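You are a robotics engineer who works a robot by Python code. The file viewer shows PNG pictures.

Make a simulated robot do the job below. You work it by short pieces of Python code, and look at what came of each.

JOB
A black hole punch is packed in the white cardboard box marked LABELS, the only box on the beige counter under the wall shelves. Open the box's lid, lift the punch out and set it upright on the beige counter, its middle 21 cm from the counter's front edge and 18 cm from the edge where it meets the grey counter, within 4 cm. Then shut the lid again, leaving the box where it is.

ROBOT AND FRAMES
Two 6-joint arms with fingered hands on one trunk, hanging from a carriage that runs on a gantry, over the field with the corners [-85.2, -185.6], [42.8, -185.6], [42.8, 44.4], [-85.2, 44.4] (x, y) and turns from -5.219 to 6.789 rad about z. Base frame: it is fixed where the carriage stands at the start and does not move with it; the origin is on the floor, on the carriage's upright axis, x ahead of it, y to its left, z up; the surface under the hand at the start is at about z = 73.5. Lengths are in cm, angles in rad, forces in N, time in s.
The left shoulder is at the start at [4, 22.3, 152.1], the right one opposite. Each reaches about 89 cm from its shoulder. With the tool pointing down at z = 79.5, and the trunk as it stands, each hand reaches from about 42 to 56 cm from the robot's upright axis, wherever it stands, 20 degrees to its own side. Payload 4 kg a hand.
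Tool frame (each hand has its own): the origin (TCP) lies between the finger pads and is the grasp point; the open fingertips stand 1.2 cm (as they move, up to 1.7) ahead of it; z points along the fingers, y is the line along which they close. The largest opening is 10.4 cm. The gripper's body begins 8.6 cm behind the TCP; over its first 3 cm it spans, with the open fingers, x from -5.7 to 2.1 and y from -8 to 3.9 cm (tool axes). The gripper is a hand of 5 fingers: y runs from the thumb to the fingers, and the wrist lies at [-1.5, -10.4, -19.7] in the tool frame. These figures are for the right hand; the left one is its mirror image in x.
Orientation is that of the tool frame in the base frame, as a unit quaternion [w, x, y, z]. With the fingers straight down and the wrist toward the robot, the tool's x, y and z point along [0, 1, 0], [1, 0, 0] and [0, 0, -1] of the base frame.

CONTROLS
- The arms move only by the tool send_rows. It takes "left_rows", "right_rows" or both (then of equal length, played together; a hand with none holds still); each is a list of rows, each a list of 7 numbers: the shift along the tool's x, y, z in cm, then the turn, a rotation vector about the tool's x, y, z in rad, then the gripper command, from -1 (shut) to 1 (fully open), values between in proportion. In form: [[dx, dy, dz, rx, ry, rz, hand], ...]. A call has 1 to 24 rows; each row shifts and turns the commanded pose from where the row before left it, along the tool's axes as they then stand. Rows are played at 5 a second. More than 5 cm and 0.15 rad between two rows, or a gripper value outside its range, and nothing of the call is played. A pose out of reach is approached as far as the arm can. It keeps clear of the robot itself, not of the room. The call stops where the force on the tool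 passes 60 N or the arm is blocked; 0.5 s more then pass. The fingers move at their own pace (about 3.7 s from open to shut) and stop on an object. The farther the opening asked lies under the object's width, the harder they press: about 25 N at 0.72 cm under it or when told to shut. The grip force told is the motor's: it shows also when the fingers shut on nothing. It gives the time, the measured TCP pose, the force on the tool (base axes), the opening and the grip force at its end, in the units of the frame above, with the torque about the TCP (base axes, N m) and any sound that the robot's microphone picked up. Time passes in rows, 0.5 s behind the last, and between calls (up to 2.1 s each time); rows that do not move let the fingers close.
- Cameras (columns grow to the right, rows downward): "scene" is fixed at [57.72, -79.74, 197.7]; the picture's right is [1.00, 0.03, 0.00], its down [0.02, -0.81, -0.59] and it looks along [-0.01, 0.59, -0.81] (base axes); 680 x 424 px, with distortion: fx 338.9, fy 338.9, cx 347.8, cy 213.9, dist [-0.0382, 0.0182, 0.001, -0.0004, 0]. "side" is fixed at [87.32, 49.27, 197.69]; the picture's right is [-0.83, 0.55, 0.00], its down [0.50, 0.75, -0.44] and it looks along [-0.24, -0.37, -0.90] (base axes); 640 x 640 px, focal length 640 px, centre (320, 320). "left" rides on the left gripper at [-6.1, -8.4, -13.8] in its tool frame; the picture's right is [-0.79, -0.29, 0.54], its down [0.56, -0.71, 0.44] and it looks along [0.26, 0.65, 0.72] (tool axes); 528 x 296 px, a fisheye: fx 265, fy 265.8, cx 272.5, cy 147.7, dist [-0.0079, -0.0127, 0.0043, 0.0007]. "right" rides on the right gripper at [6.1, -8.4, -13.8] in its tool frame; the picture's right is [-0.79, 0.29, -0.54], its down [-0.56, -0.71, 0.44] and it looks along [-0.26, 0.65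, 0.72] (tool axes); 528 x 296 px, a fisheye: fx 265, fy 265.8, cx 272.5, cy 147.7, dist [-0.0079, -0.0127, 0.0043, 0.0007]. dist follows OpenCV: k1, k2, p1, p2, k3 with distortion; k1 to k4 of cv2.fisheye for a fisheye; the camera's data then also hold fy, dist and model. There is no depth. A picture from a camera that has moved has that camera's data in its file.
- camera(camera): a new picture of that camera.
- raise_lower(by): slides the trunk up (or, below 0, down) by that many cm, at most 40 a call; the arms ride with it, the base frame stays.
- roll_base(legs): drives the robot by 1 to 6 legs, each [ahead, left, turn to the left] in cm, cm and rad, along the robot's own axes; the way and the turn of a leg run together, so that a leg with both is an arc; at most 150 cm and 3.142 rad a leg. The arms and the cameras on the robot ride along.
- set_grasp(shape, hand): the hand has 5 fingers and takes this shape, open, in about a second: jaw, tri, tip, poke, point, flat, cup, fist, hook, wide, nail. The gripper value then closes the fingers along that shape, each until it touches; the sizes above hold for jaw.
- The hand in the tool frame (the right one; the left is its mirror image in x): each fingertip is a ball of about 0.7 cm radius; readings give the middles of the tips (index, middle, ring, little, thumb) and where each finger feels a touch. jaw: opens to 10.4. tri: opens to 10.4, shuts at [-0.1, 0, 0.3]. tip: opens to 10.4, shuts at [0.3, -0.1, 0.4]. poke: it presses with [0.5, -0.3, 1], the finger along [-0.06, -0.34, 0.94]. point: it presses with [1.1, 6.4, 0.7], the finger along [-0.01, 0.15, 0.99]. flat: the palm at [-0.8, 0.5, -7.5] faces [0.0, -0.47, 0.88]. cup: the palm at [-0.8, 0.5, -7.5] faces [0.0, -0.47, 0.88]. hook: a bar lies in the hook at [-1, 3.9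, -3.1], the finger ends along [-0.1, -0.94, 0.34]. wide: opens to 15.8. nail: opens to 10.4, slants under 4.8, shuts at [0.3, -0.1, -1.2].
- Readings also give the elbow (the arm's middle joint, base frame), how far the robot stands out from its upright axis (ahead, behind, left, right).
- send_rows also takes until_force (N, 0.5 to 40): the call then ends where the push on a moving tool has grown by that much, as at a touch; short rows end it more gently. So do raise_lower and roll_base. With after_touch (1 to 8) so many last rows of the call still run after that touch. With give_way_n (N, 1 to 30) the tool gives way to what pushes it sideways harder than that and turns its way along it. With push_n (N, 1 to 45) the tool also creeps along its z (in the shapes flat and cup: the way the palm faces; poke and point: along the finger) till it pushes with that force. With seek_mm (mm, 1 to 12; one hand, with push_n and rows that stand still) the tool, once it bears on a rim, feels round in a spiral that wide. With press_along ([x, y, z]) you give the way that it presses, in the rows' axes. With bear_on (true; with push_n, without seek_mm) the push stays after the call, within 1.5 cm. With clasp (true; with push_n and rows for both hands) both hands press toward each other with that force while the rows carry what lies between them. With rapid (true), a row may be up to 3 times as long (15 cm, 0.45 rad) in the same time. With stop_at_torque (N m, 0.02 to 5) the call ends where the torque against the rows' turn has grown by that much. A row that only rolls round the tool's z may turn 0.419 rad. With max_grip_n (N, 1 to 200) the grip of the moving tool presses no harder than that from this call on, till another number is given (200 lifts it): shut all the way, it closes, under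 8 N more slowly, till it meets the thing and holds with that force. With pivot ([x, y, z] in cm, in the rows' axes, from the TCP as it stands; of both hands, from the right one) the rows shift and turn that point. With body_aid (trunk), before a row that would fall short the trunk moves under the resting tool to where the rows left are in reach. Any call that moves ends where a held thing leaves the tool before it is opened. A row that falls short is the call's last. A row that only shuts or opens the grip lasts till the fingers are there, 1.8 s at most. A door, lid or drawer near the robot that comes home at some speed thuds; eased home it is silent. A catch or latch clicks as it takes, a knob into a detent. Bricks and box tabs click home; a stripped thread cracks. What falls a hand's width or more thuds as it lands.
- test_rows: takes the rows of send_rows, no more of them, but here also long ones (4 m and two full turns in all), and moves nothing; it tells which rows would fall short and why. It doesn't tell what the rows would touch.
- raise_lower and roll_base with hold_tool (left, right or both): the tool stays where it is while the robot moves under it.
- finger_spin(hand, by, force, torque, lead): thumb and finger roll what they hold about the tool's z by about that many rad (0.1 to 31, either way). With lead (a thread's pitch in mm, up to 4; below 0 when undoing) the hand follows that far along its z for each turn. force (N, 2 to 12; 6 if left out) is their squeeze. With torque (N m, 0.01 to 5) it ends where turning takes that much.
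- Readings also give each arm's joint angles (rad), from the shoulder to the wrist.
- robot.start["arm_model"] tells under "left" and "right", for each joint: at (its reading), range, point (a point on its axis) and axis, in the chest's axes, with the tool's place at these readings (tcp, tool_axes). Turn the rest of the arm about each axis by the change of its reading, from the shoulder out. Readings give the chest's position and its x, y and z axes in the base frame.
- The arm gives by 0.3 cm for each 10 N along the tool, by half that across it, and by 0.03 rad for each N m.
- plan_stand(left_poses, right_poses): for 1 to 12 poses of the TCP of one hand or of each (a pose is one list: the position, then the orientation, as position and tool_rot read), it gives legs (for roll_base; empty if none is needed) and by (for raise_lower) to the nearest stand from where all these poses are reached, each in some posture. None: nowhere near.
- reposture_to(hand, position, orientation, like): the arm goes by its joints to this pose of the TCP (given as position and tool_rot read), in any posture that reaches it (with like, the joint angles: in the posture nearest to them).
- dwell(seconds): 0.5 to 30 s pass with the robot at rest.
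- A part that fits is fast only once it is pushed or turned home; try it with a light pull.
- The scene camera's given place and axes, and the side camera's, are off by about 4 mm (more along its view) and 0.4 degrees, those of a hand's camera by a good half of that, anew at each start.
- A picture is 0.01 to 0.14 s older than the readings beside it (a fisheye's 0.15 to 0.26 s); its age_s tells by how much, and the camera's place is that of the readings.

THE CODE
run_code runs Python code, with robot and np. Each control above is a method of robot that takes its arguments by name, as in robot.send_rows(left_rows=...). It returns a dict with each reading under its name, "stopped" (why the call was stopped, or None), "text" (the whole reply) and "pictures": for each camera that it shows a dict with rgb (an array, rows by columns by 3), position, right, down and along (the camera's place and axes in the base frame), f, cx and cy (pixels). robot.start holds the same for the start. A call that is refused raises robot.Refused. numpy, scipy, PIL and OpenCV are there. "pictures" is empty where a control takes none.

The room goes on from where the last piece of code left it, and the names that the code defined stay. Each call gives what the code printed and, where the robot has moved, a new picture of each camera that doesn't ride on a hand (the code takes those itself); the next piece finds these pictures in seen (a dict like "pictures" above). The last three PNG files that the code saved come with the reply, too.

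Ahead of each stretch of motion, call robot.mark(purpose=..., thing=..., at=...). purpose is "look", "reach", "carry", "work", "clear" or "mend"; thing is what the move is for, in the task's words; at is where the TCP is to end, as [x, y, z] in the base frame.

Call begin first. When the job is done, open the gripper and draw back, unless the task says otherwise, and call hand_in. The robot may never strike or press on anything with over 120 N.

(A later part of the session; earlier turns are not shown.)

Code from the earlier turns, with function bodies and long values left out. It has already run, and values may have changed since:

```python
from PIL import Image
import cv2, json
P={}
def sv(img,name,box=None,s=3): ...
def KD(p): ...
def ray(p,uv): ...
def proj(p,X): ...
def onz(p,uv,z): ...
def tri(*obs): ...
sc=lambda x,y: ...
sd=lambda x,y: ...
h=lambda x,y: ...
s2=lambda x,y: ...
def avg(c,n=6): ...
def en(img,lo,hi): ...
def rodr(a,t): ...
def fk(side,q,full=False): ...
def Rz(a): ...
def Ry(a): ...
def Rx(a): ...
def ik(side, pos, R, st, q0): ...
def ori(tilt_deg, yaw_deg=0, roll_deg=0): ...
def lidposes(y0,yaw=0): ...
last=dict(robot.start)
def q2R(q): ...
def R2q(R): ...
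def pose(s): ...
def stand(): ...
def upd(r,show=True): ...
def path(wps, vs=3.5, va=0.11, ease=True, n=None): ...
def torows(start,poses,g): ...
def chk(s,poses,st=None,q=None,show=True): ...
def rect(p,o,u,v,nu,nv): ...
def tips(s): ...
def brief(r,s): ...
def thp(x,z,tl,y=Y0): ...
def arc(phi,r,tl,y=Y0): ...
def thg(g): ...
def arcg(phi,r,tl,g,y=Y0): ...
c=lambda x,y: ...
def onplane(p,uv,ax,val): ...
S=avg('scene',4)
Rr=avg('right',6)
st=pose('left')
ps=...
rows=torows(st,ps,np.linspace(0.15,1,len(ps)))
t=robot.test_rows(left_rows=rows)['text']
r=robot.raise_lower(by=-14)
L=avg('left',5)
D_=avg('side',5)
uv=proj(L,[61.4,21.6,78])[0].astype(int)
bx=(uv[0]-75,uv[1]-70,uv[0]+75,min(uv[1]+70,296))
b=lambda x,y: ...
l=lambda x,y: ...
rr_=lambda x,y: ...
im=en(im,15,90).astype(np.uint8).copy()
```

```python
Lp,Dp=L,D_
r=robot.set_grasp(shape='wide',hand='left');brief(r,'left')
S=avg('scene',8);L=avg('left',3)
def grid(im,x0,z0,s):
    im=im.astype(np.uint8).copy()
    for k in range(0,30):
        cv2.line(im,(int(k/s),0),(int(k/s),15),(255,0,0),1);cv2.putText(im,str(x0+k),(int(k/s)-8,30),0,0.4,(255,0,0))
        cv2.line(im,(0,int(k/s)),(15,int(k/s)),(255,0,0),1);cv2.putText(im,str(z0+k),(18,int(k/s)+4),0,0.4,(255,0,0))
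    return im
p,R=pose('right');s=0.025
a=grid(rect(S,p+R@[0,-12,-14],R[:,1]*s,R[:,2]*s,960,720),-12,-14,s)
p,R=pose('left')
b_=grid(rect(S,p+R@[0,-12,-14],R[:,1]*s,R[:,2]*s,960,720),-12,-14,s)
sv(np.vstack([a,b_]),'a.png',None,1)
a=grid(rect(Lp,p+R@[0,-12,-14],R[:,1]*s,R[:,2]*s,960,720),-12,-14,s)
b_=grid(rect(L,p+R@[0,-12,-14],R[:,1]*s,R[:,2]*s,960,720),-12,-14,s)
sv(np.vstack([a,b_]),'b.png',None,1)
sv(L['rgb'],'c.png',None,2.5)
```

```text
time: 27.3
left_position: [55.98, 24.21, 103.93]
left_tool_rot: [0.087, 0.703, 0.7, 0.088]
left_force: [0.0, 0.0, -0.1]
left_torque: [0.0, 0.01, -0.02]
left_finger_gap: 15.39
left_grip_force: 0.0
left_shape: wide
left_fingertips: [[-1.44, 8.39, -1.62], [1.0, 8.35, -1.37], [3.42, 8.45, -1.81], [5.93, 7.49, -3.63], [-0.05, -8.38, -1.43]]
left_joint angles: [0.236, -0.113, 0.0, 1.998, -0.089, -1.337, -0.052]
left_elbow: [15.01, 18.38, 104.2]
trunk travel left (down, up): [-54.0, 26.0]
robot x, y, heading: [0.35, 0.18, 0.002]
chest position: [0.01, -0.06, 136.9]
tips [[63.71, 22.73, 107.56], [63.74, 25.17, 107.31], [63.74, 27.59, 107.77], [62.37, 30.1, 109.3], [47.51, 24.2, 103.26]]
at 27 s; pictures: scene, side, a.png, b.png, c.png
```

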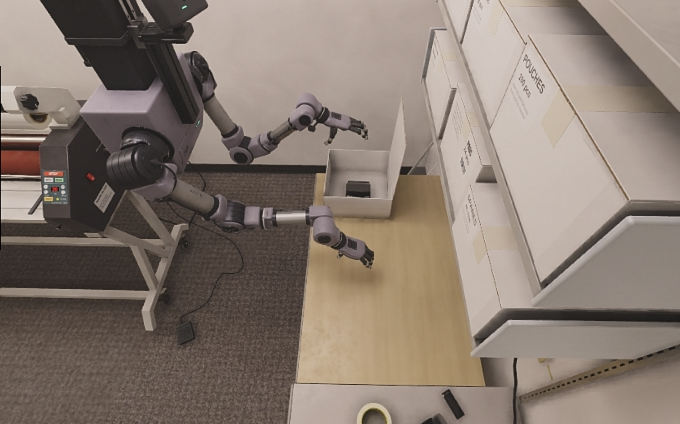

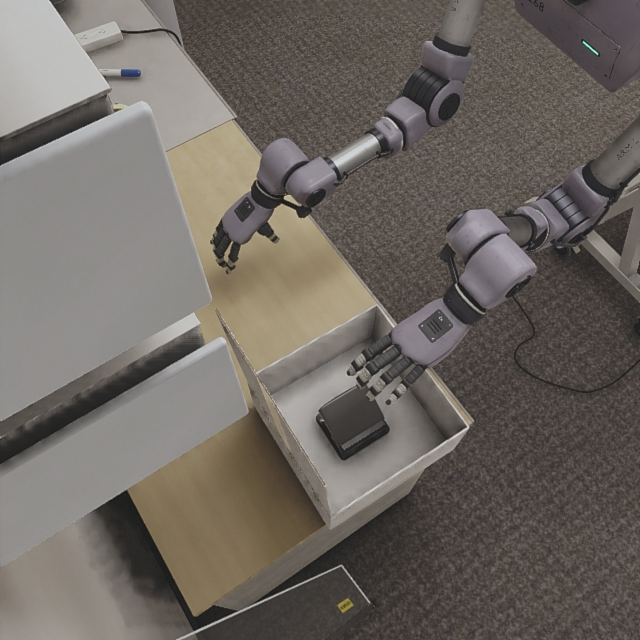

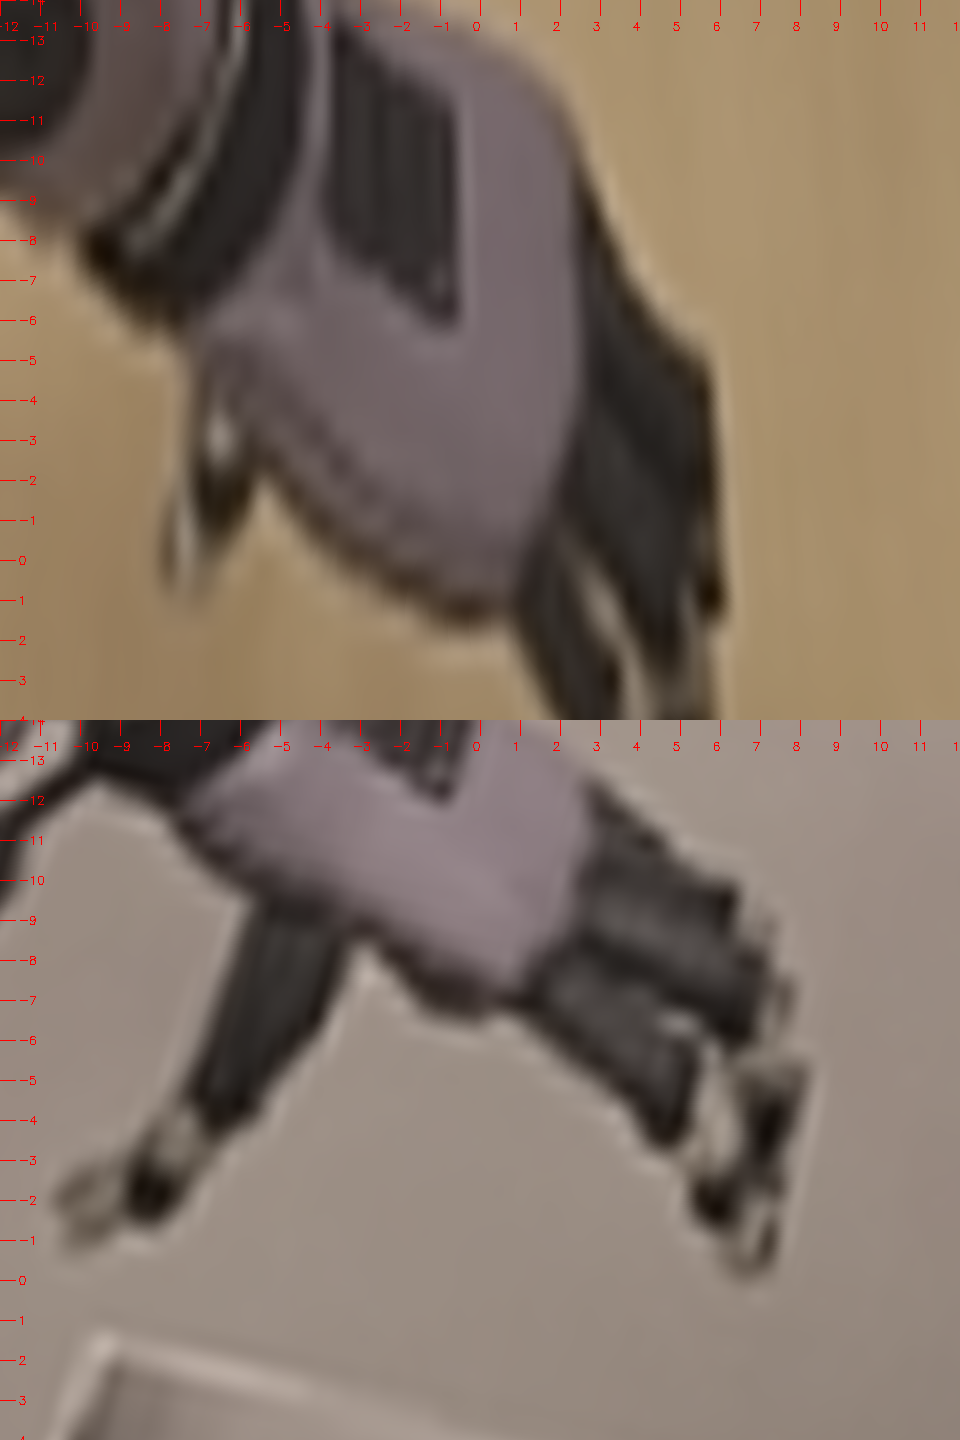

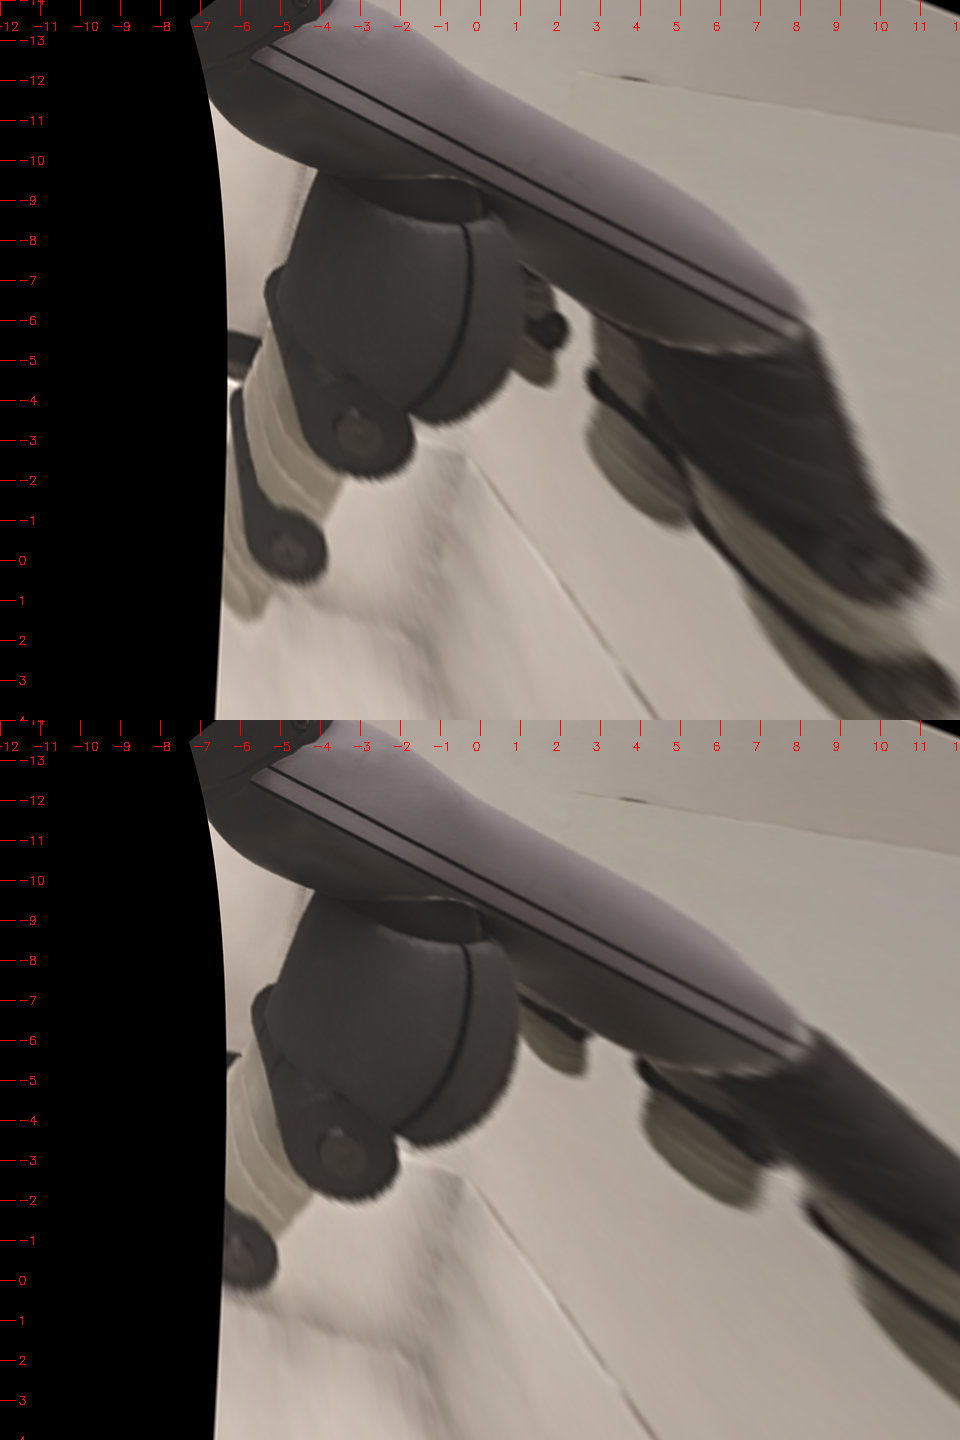

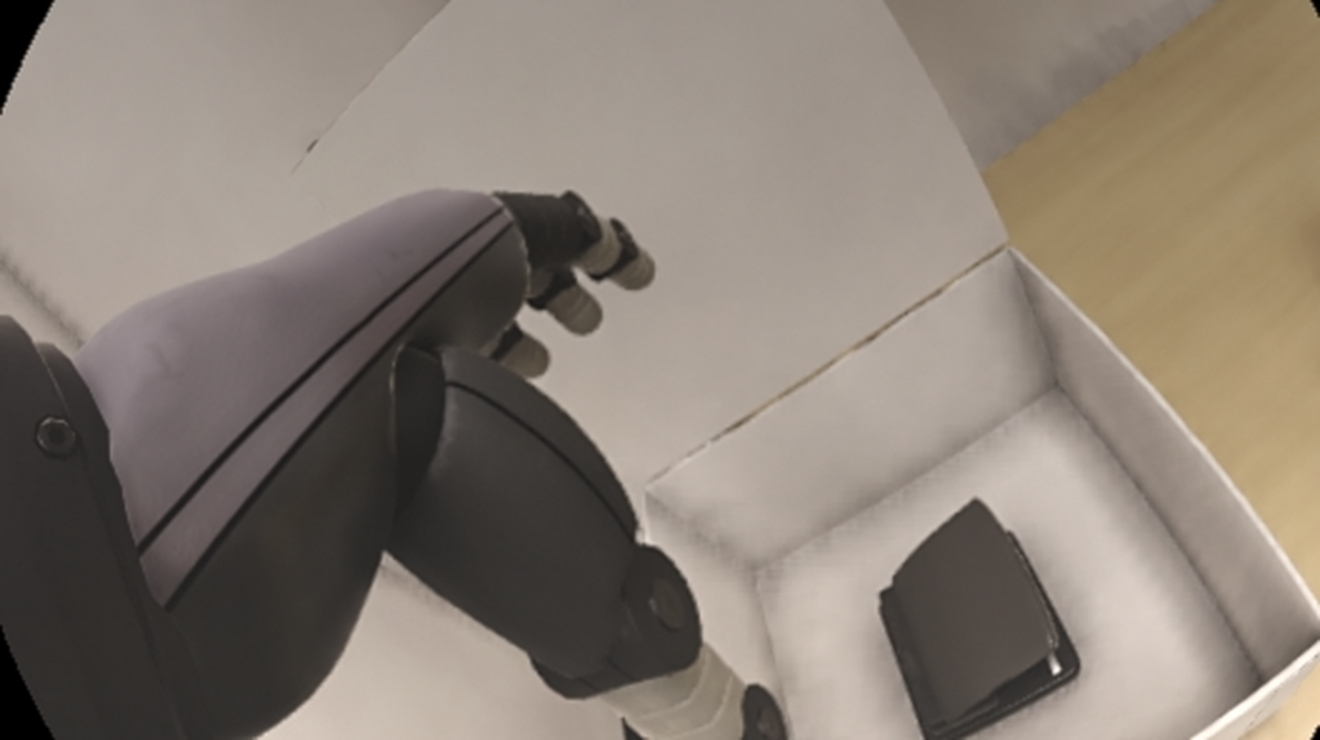

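```python
st=pose('left');RG=ori(87,-1.2)
ps=path([st,(np.array([60,23.95,94]),ori(85,-1)),(np.array([60.7,23.9,82.5]),RG)],vs=3.0)
print(chk('left',ps+[(np.array([60.7,23.9,77.4]),RG)],show=False))
rows=torows(st,ps,np.linspace(1,0.8,len(ps)))
t=robot.test_rows(left_rows=rows+[[0,0,2.6,0,0,0,0.8]]*2)['text'];print(t);assert 'every row' in t
robot.mark(purpose='reach',thing="the black hole punch",at=[60.7,23.9,77.4])
r=robot.send_rows(left_rows=rows);brief(r,'left');print(r['stopped'])
L=avg('left',4)
def draw(p,polys,box,s,lo=0,hi=255):
    im=np.array(Image.fromarray(en(p['rgb'],lo,hi).astype(np.uint8)).crop(box).resize((int((box[2]-box[0])*s),int((box[3]-box[1])*s)),Image.LANCZOS))
    for pl in polys:
        pl=np.array(pl,float);pts=np.vstack([np.linspace(pl[i],pl[i+1],8) for i in range(len(pl)-1)])
        uv=((proj(p,pts)+.5-box[:2])*s).astype(np.int32);cv2.polylines(im,[uv],False,(0,255,0),1)
    return im
polys=[[[55.6,17.2,75.3],[66.8,17,75.3],[67,27,75.3],[55.8,27.2,75.3],[55.6,17.2,75.3]],[[56.1,17.85,81],[66.6,17.7,81],[66.7,24.9,78.4],[56.2,25.2,78.4],[56.1,17.85,81]],[[56.2,22.5,75.4],[56.2,22.5,78.2],[56.3,26.5,78.2],[56.3,26.5,75.4]]]
sv(draw(L,polys,(200,60,528,296),4,10,170),'a.png',None,1)
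sv(draw(L,[],(280,130,480,296),6,10,110),'b.png',None,1)
```

```text
(array([ 0.38, -0.05,  0.  ,  0.97, -0.06, -0.66,  0.02]), np.float64(0.2927449922081779), np.float64(0.0004893932072647735), np.float64(0.228842379517869))
every row is in reach
left fingertips at the last pose, as now bent (base frame): [[69.2, 22.3, 79.4], [69.1, 24.7, 79.2], [69.3, 27.0, 79.6], [68.3, 29.6, 81.3], [52.4, 24.0, 78.3]]
time: 29.8
left_position: [60.73, 24.04, 82.54]
left_tool_rot: [0.021, 0.714, 0.699, 0.017]
left_force: [0.5, -0.3, -0.5]
left_torque: [0.01, 0.02, 0.04]
left_finger_gap: 14.18
left_grip_force: 0.1
left_shape: wide
left_fingertips: [[-1.29, 7.81, -1.0], [1.0, 7.82, -0.86], [3.35, 7.82, -1.34], [5.94, 7.18, -3.16], [-0.06, -7.86, -1.14]]
left_joint angles: [0.34, -0.058, 0.0, 1.21, -0.049, -0.85, 0.0]
left_elbow: [18.25, 20.45, 105.36]
left joints allow a turn about the tool's z of: [1.222, -1.571]
trunk travel left (down, up): [-54.0, 26.0]
robot x, y, heading: [0.35, 0.18, 0.002]
chest position: [0.01, -0.06, 136.9]
tips [[68.45, 22.59, 83.97], [68.51, 24.88, 83.81], [68.54, 27.23, 84.28], [67.86, 29.85, 86.05], [52.82, 24.15, 83.26]]
None
at 30 s; pictures: scene, side, a.png, b.png
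```

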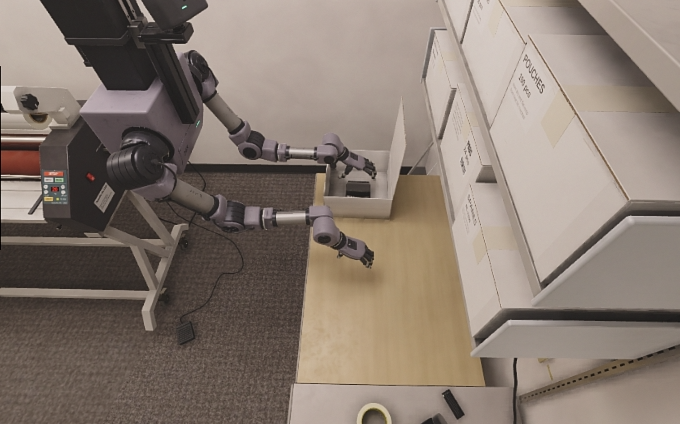

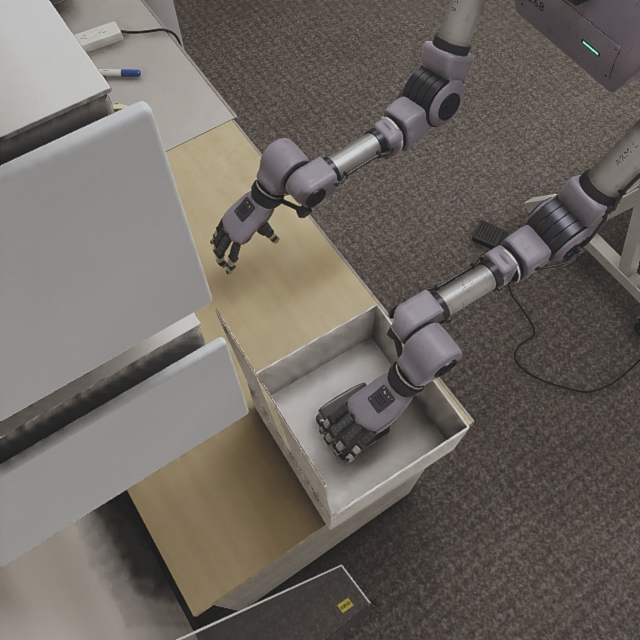

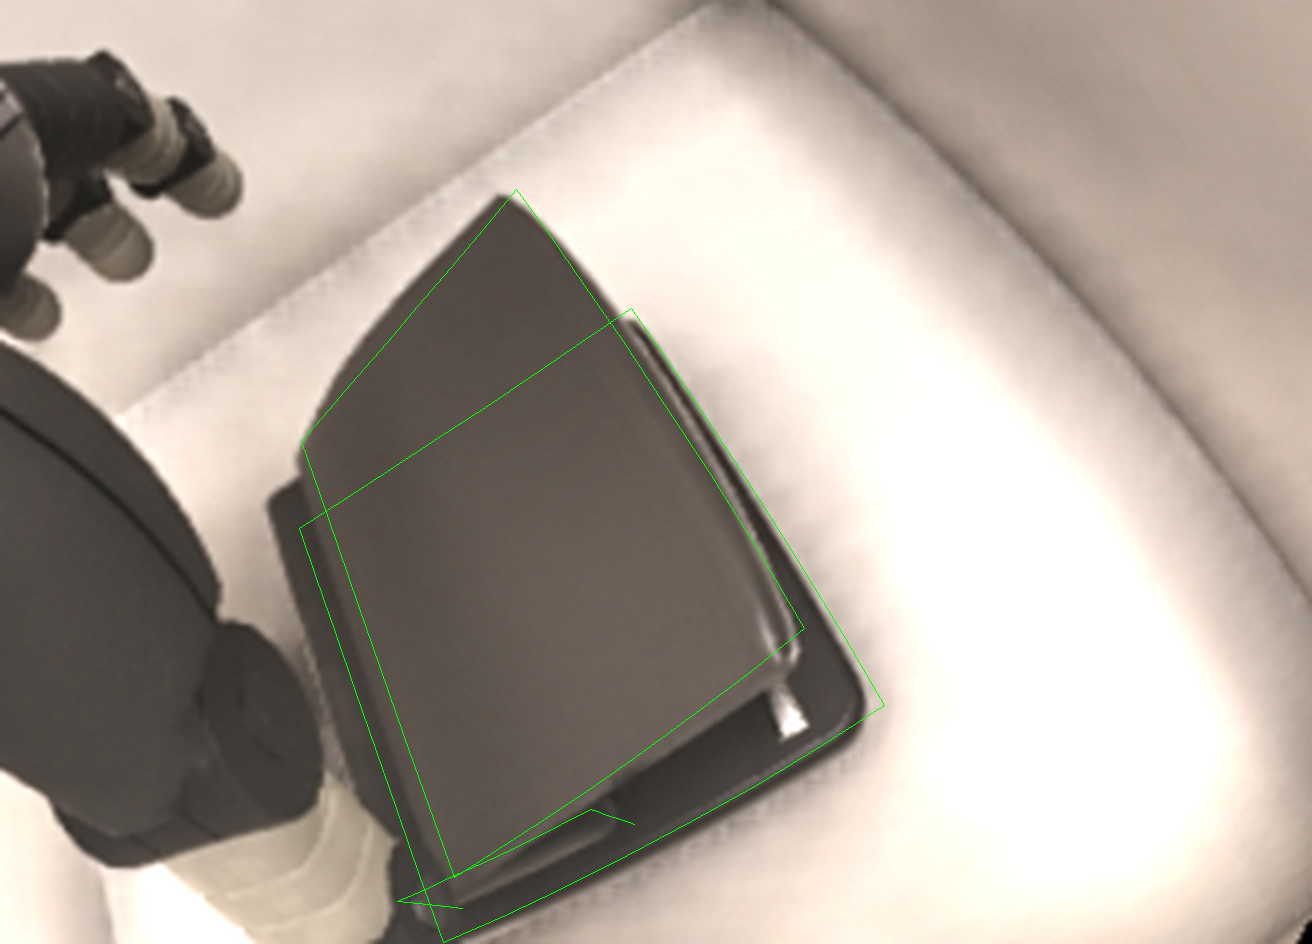

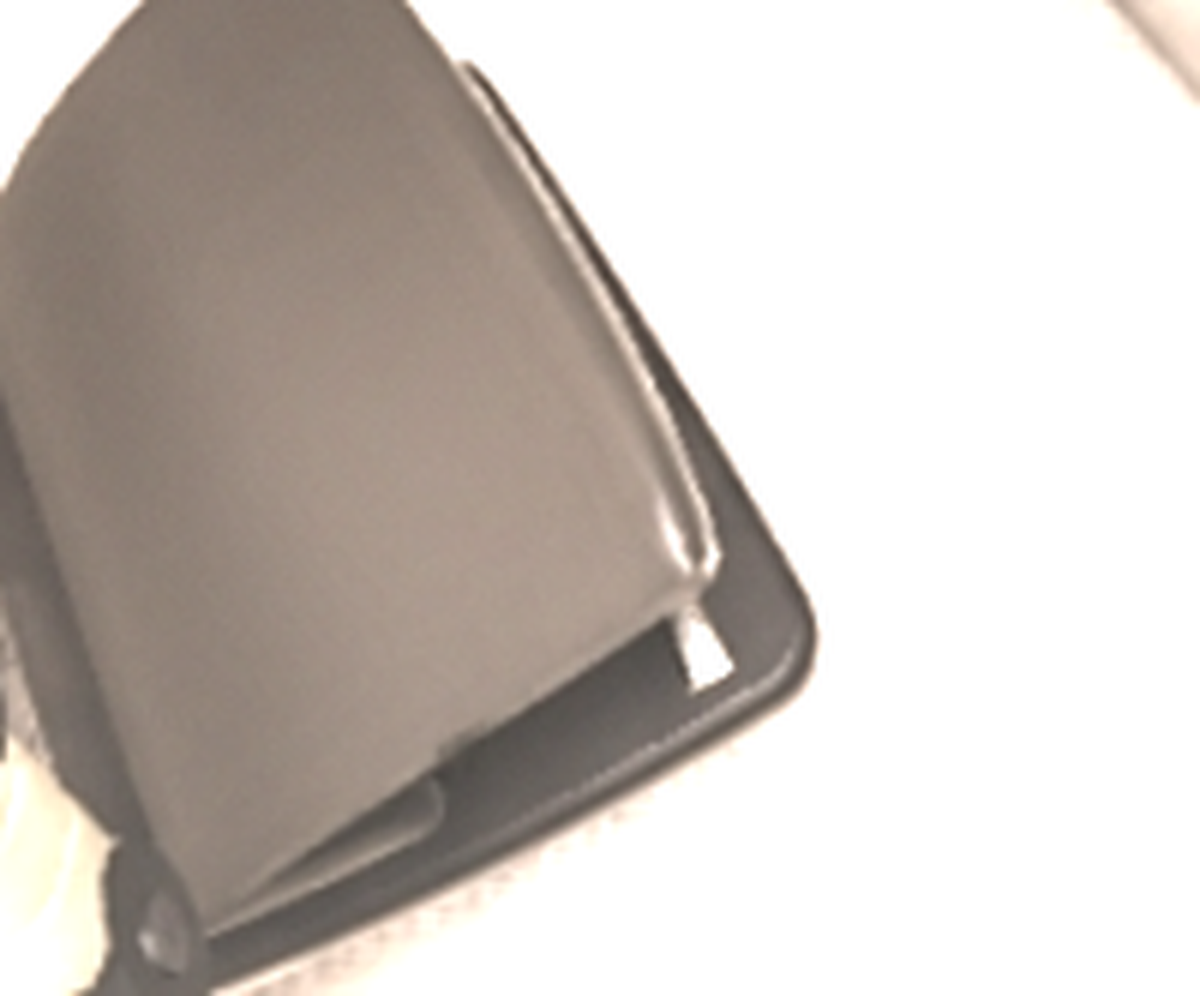

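```python
st=pose('left');PG=np.array([60.8,23.85,77.3])
ps=path([st,(PG,RG)],n=7)
r=robot.send_rows(left_rows=torows(st,ps,np.linspace(0.8,0.72,7)),until_force=5);upd(r,False);print(r['stopped'],last['left_position'],last['left_force'])
if r['stopped'] is None:
    r=robot.send_rows(left_rows=[[0,0,0,0,0,0,-1]]*2,max_grip_n=22)
brief(r,'left')
L=avg('left',4);Lg=L
sv(draw(L,polys,(200,60,528,296),4,10,170),'a.png',None,1)
D_=avg('side',4);sv(draw(D_,polys,(295,365,405,475),10,10,170),'b.png',None,1)
```

```text
None [60.74, 23.75, 77.4] [0.7, 0.1, 0.2]
time: 35.1
left_position: [60.69, 23.74, 77.44]
left_tool_rot: [0.02, 0.716, 0.698, 0.02]
left_force: [-1.1, 0.0, 2.2]
left_mean force: [0.13, 0.09, 1.1]
left_torque: [-0.05, -0.09, -0.07]
left_finger_gap: 12.07
left_grip_force: 22.0
left_shape: wide
left_fingertips: [[-1.23, 6.86, -0.44], [1.03, 6.49, 0.04], [3.12, 6.25, -0.23], [5.62, 5.89, -2.21], [0.0, -5.15, 0.32]]
left_touch: [[-1.36, 6.14, -2.16], [1.02, 6.08, -0.07], [3.14, 5.84, -0.02], -, [-0.19, -4.47, -2.23]]
left_joint angles: [0.377, -0.058, 0.0, 0.979, -0.068, -0.656, 0.016]
left_elbow: [19.6, 20.22, 106.04]
left joints allow a turn about the tool's z of: [1.047, -1.222]
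trunk travel left (down, up): [-54.0, 26.0]
robot x, y, heading: [0.35, 0.18, 0.002]
chest position: [0.01, -0.05, 136.9]
tips [[67.48, 22.34, 78.27], [67.2, 24.6, 77.77], [66.99, 26.7, 78.03], [66.59, 29.21, 79.98], [55.57, 23.87, 76.83]]
at 35 s; pictures: scene, side, a.png, b.png
```

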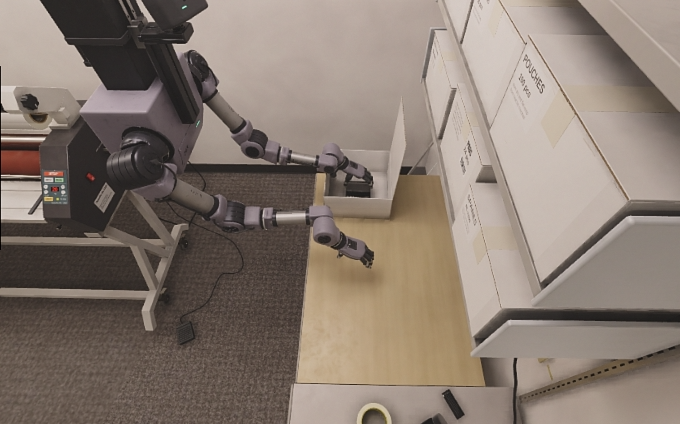

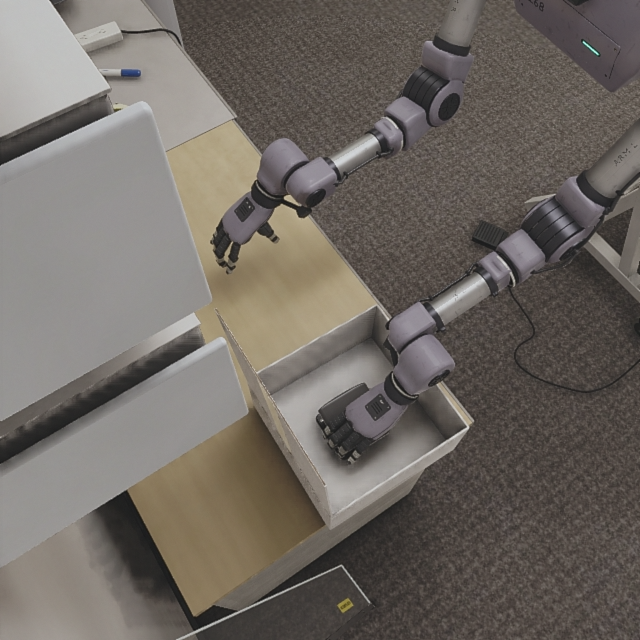

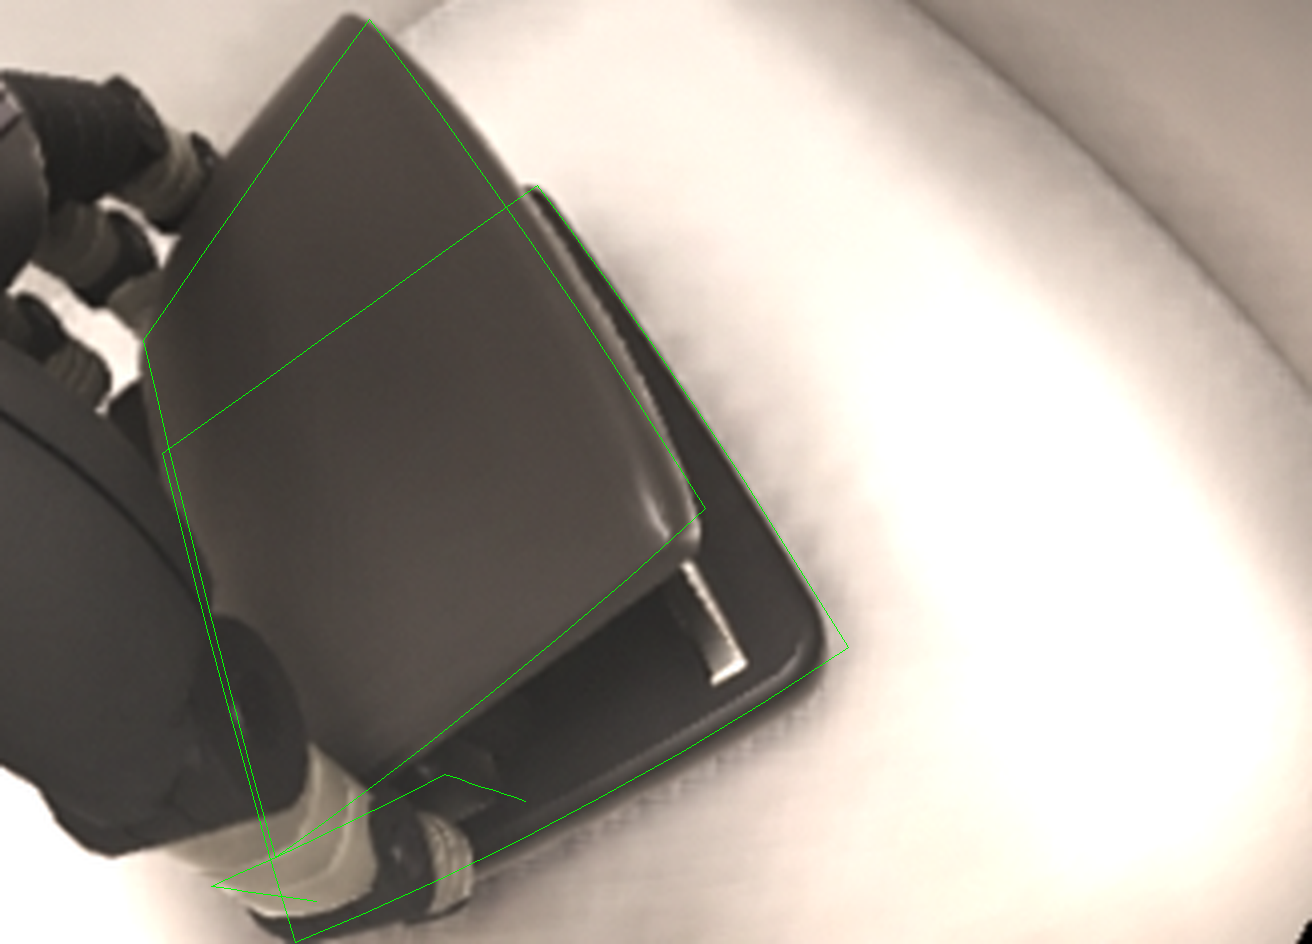

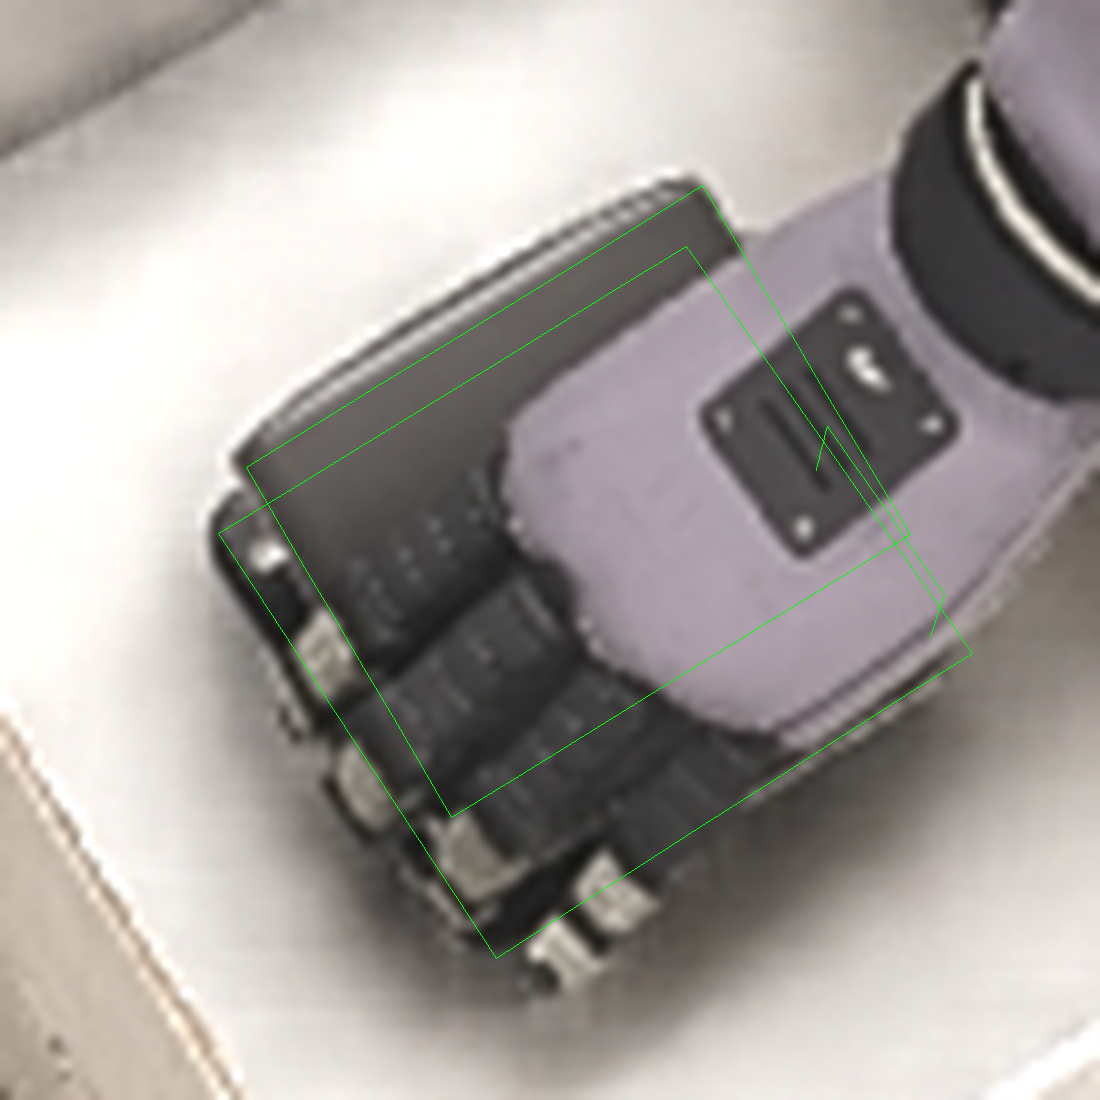

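```python
S=avg('scene',4);Rr=avg('right',3)
def top(p):
    s=0.15;im=rect(p,[10,20,73.6],[s,0,0],[0,-s,0],640,1000).astype(np.uint8).copy()
    for x in range(10,106,10):
        cv2.line(im,(int((x-10)/s),0),(int((x-10)/s),1000),(255,0,0),1);cv2.putText(im,str(x),(int((x-10)/s)+2,12),0,0.4,(255,255,0))
    for y in range(-120,20,10):
        cv2.line(im,(0,int((20-y)/s)),(640,int((20-y)/s)),(255,0,0),1);cv2.putText(im,str(y),(2,int((20-y)/s)-2),0,0.4,(255,255,0))
    return im
sv(np.hstack([top(S),top(D_)]),'a.png',None,1.2)
sv(Rr['rgb'],'b.png',None,2.5)
sv(top(P['right']),'c.png',None,1)
```

```text
at 35 s; pictures: a.png, b.png, c.png
```

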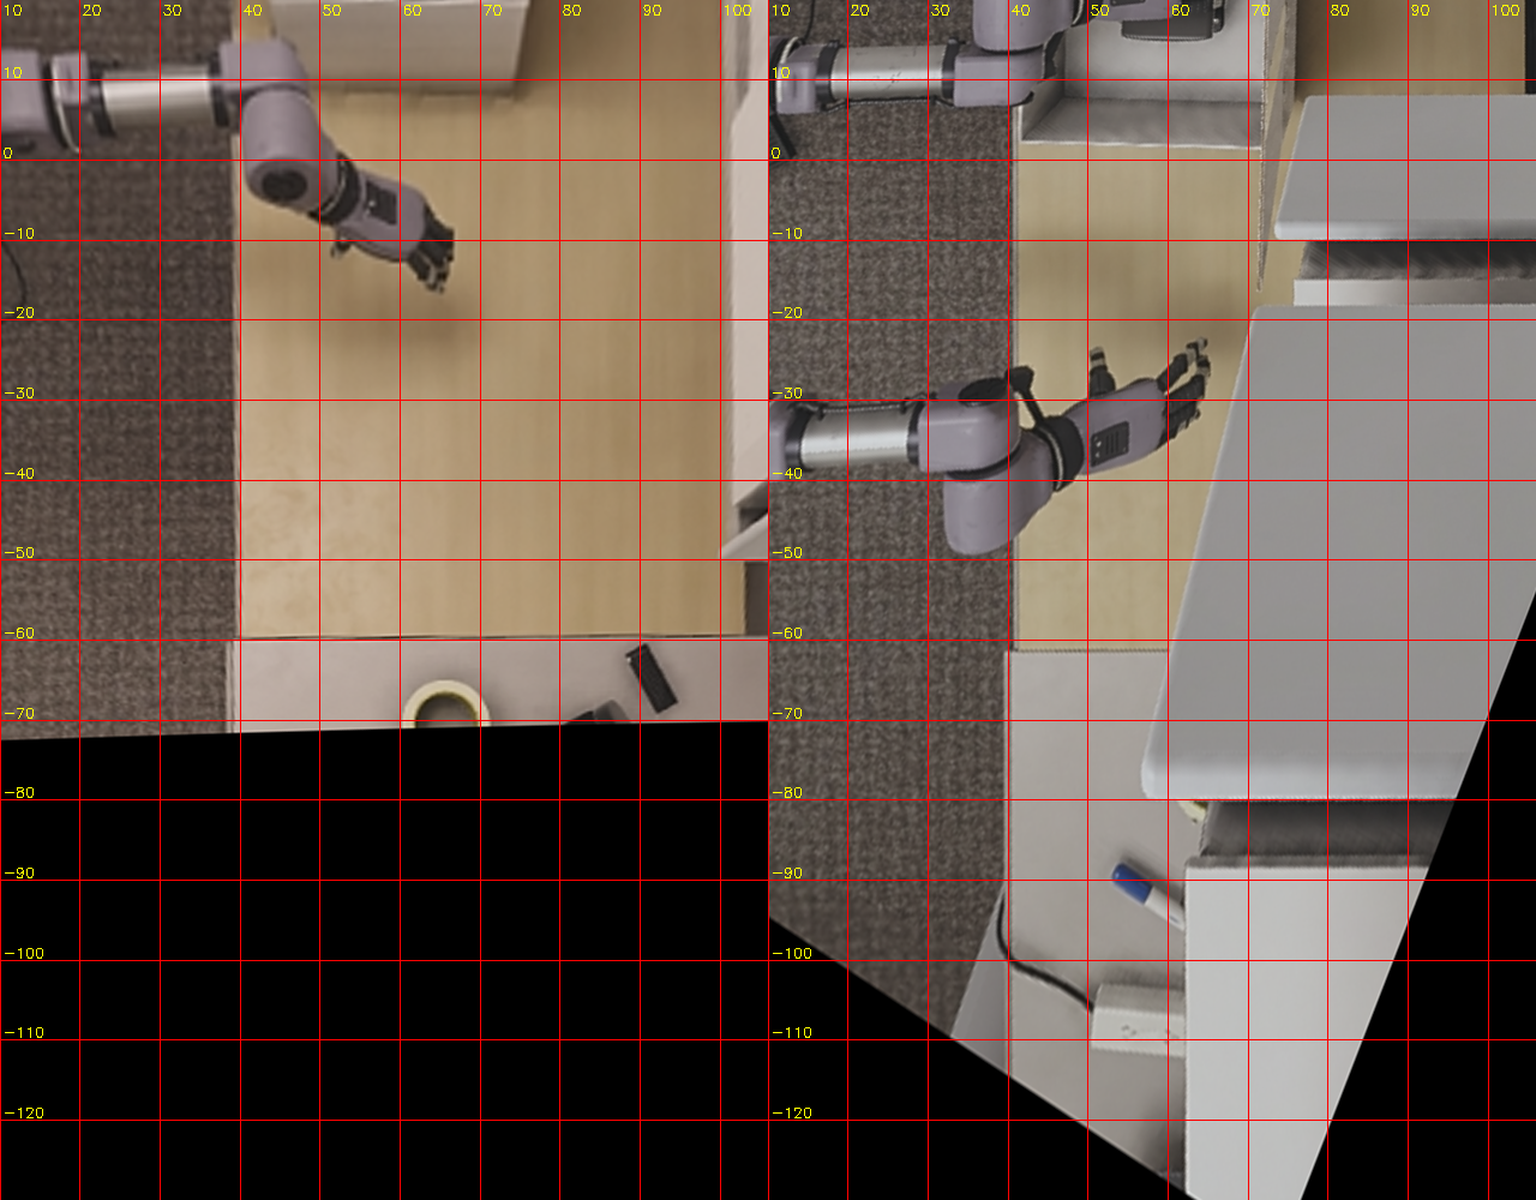

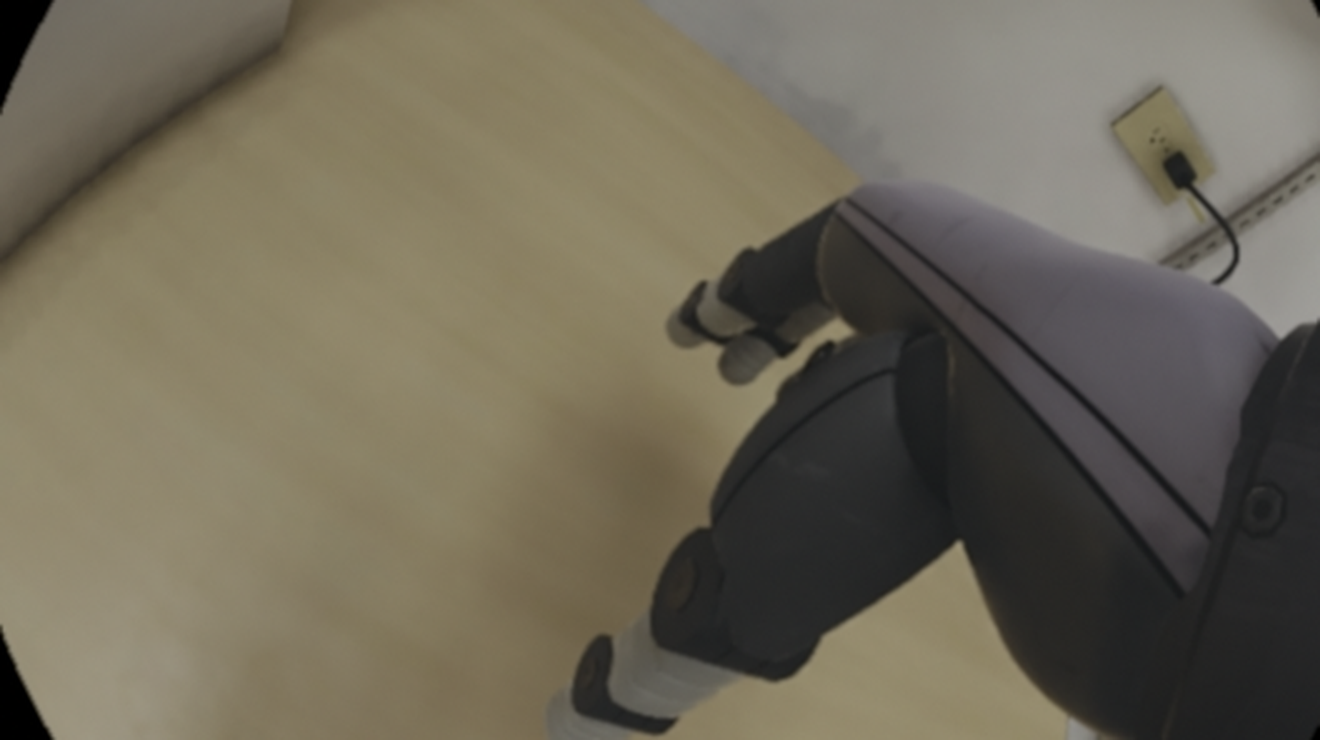

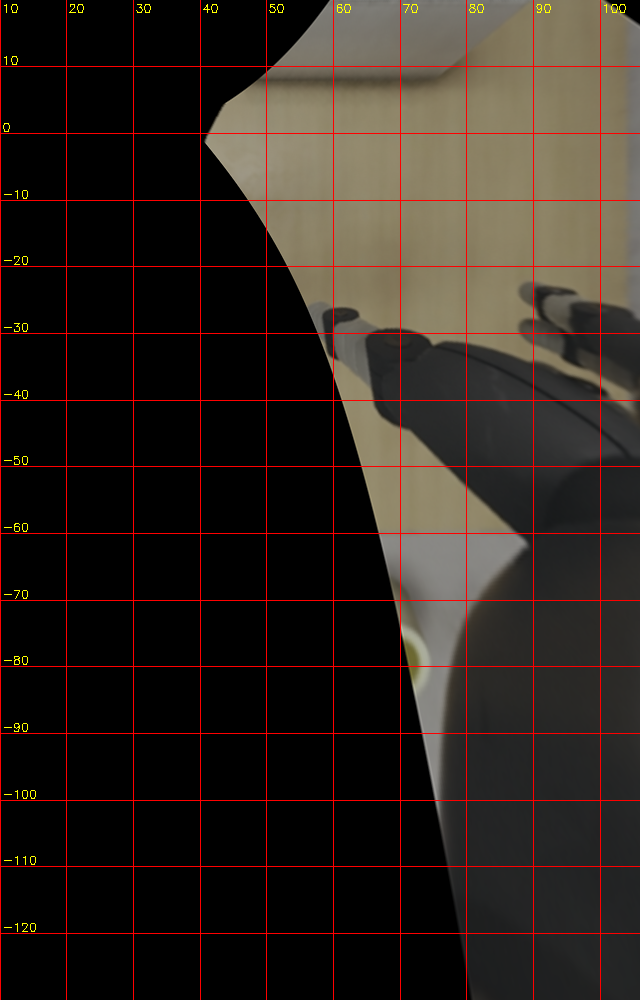

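```python
pg,Rg=pose('left');PC=np.array([61.35,22.1,73.9]);pc_t=Rg.T@(PC-pg)
polys_t=[(np.array(pl)-pg)@Rg for pl in polys]
TGT=np.array([61.5,-42.3,73.5])
Rp=Rz(-0.45)@Rg;pp=TGT-Rp@pc_t;print(pp)
robot.mark(purpose='carry',thing="the black hole punch",at=list(map(float,pp)))
ps=[(pg+[0,0,z],Rg) for z in [0.3,0.9,1.8,3.0]]
r=robot.send_rows(left_rows=torows((pg,Rg),ps,-1));brief(r,'left')
L=avg('left',3)
ov=np.dstack([Lg['rgb'].mean(2),L['rgb'].mean(2),L['rgb'].mean(2)])
sv(en(ov,10,170),'a.png',(200,50,528,296),4)
```

```text
[ 61.62 -40.54  77.04]
time: 36.4
left_position: [60.61, 23.63, 80.22]
left_tool_rot: [0.017, 0.714, 0.699, 0.019]
left_force: [0.6, 0.5, -3.9]
left_torque: [0.08, 0.02, 0.02]
left_finger_gap: 11.9
left_grip_force: 22.0
left_shape: wide
left_fingertips: [[-1.16, 6.83, -0.47], [1.03, 6.53, 0.07], [3.12, 6.25, -0.23], [5.62, 5.89, -2.21], [0.0, -5.15, 0.32]]
left_touch: [[-1.27, 6.17, -2.0], [0.95, 6.1, 0.08], [3.2, 5.92, 0.04], -, [-0.21, -4.54, -2.12]]
left_joint angles: [0.351, -0.065, 0.0, 1.115, -0.073, -0.768, 0.012]
left_elbow: [18.37, 20.4, 105.6]
left joints allow a turn about the tool's z of: [1.222, -1.396]
trunk travel left (down, up): [-54.0, 26.0]
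robot x, y, heading: [0.35, 0.18, 0.002]
chest position: [-0.01, -0.07, 136.89]
tips [[67.38, 22.32, 81.03], [67.16, 24.52, 80.49], [66.9, 26.62, 80.78], [66.5, 29.12, 82.75], [55.48, 23.74, 79.64]]
at 36 s; pictures: scene, side, a.png
```

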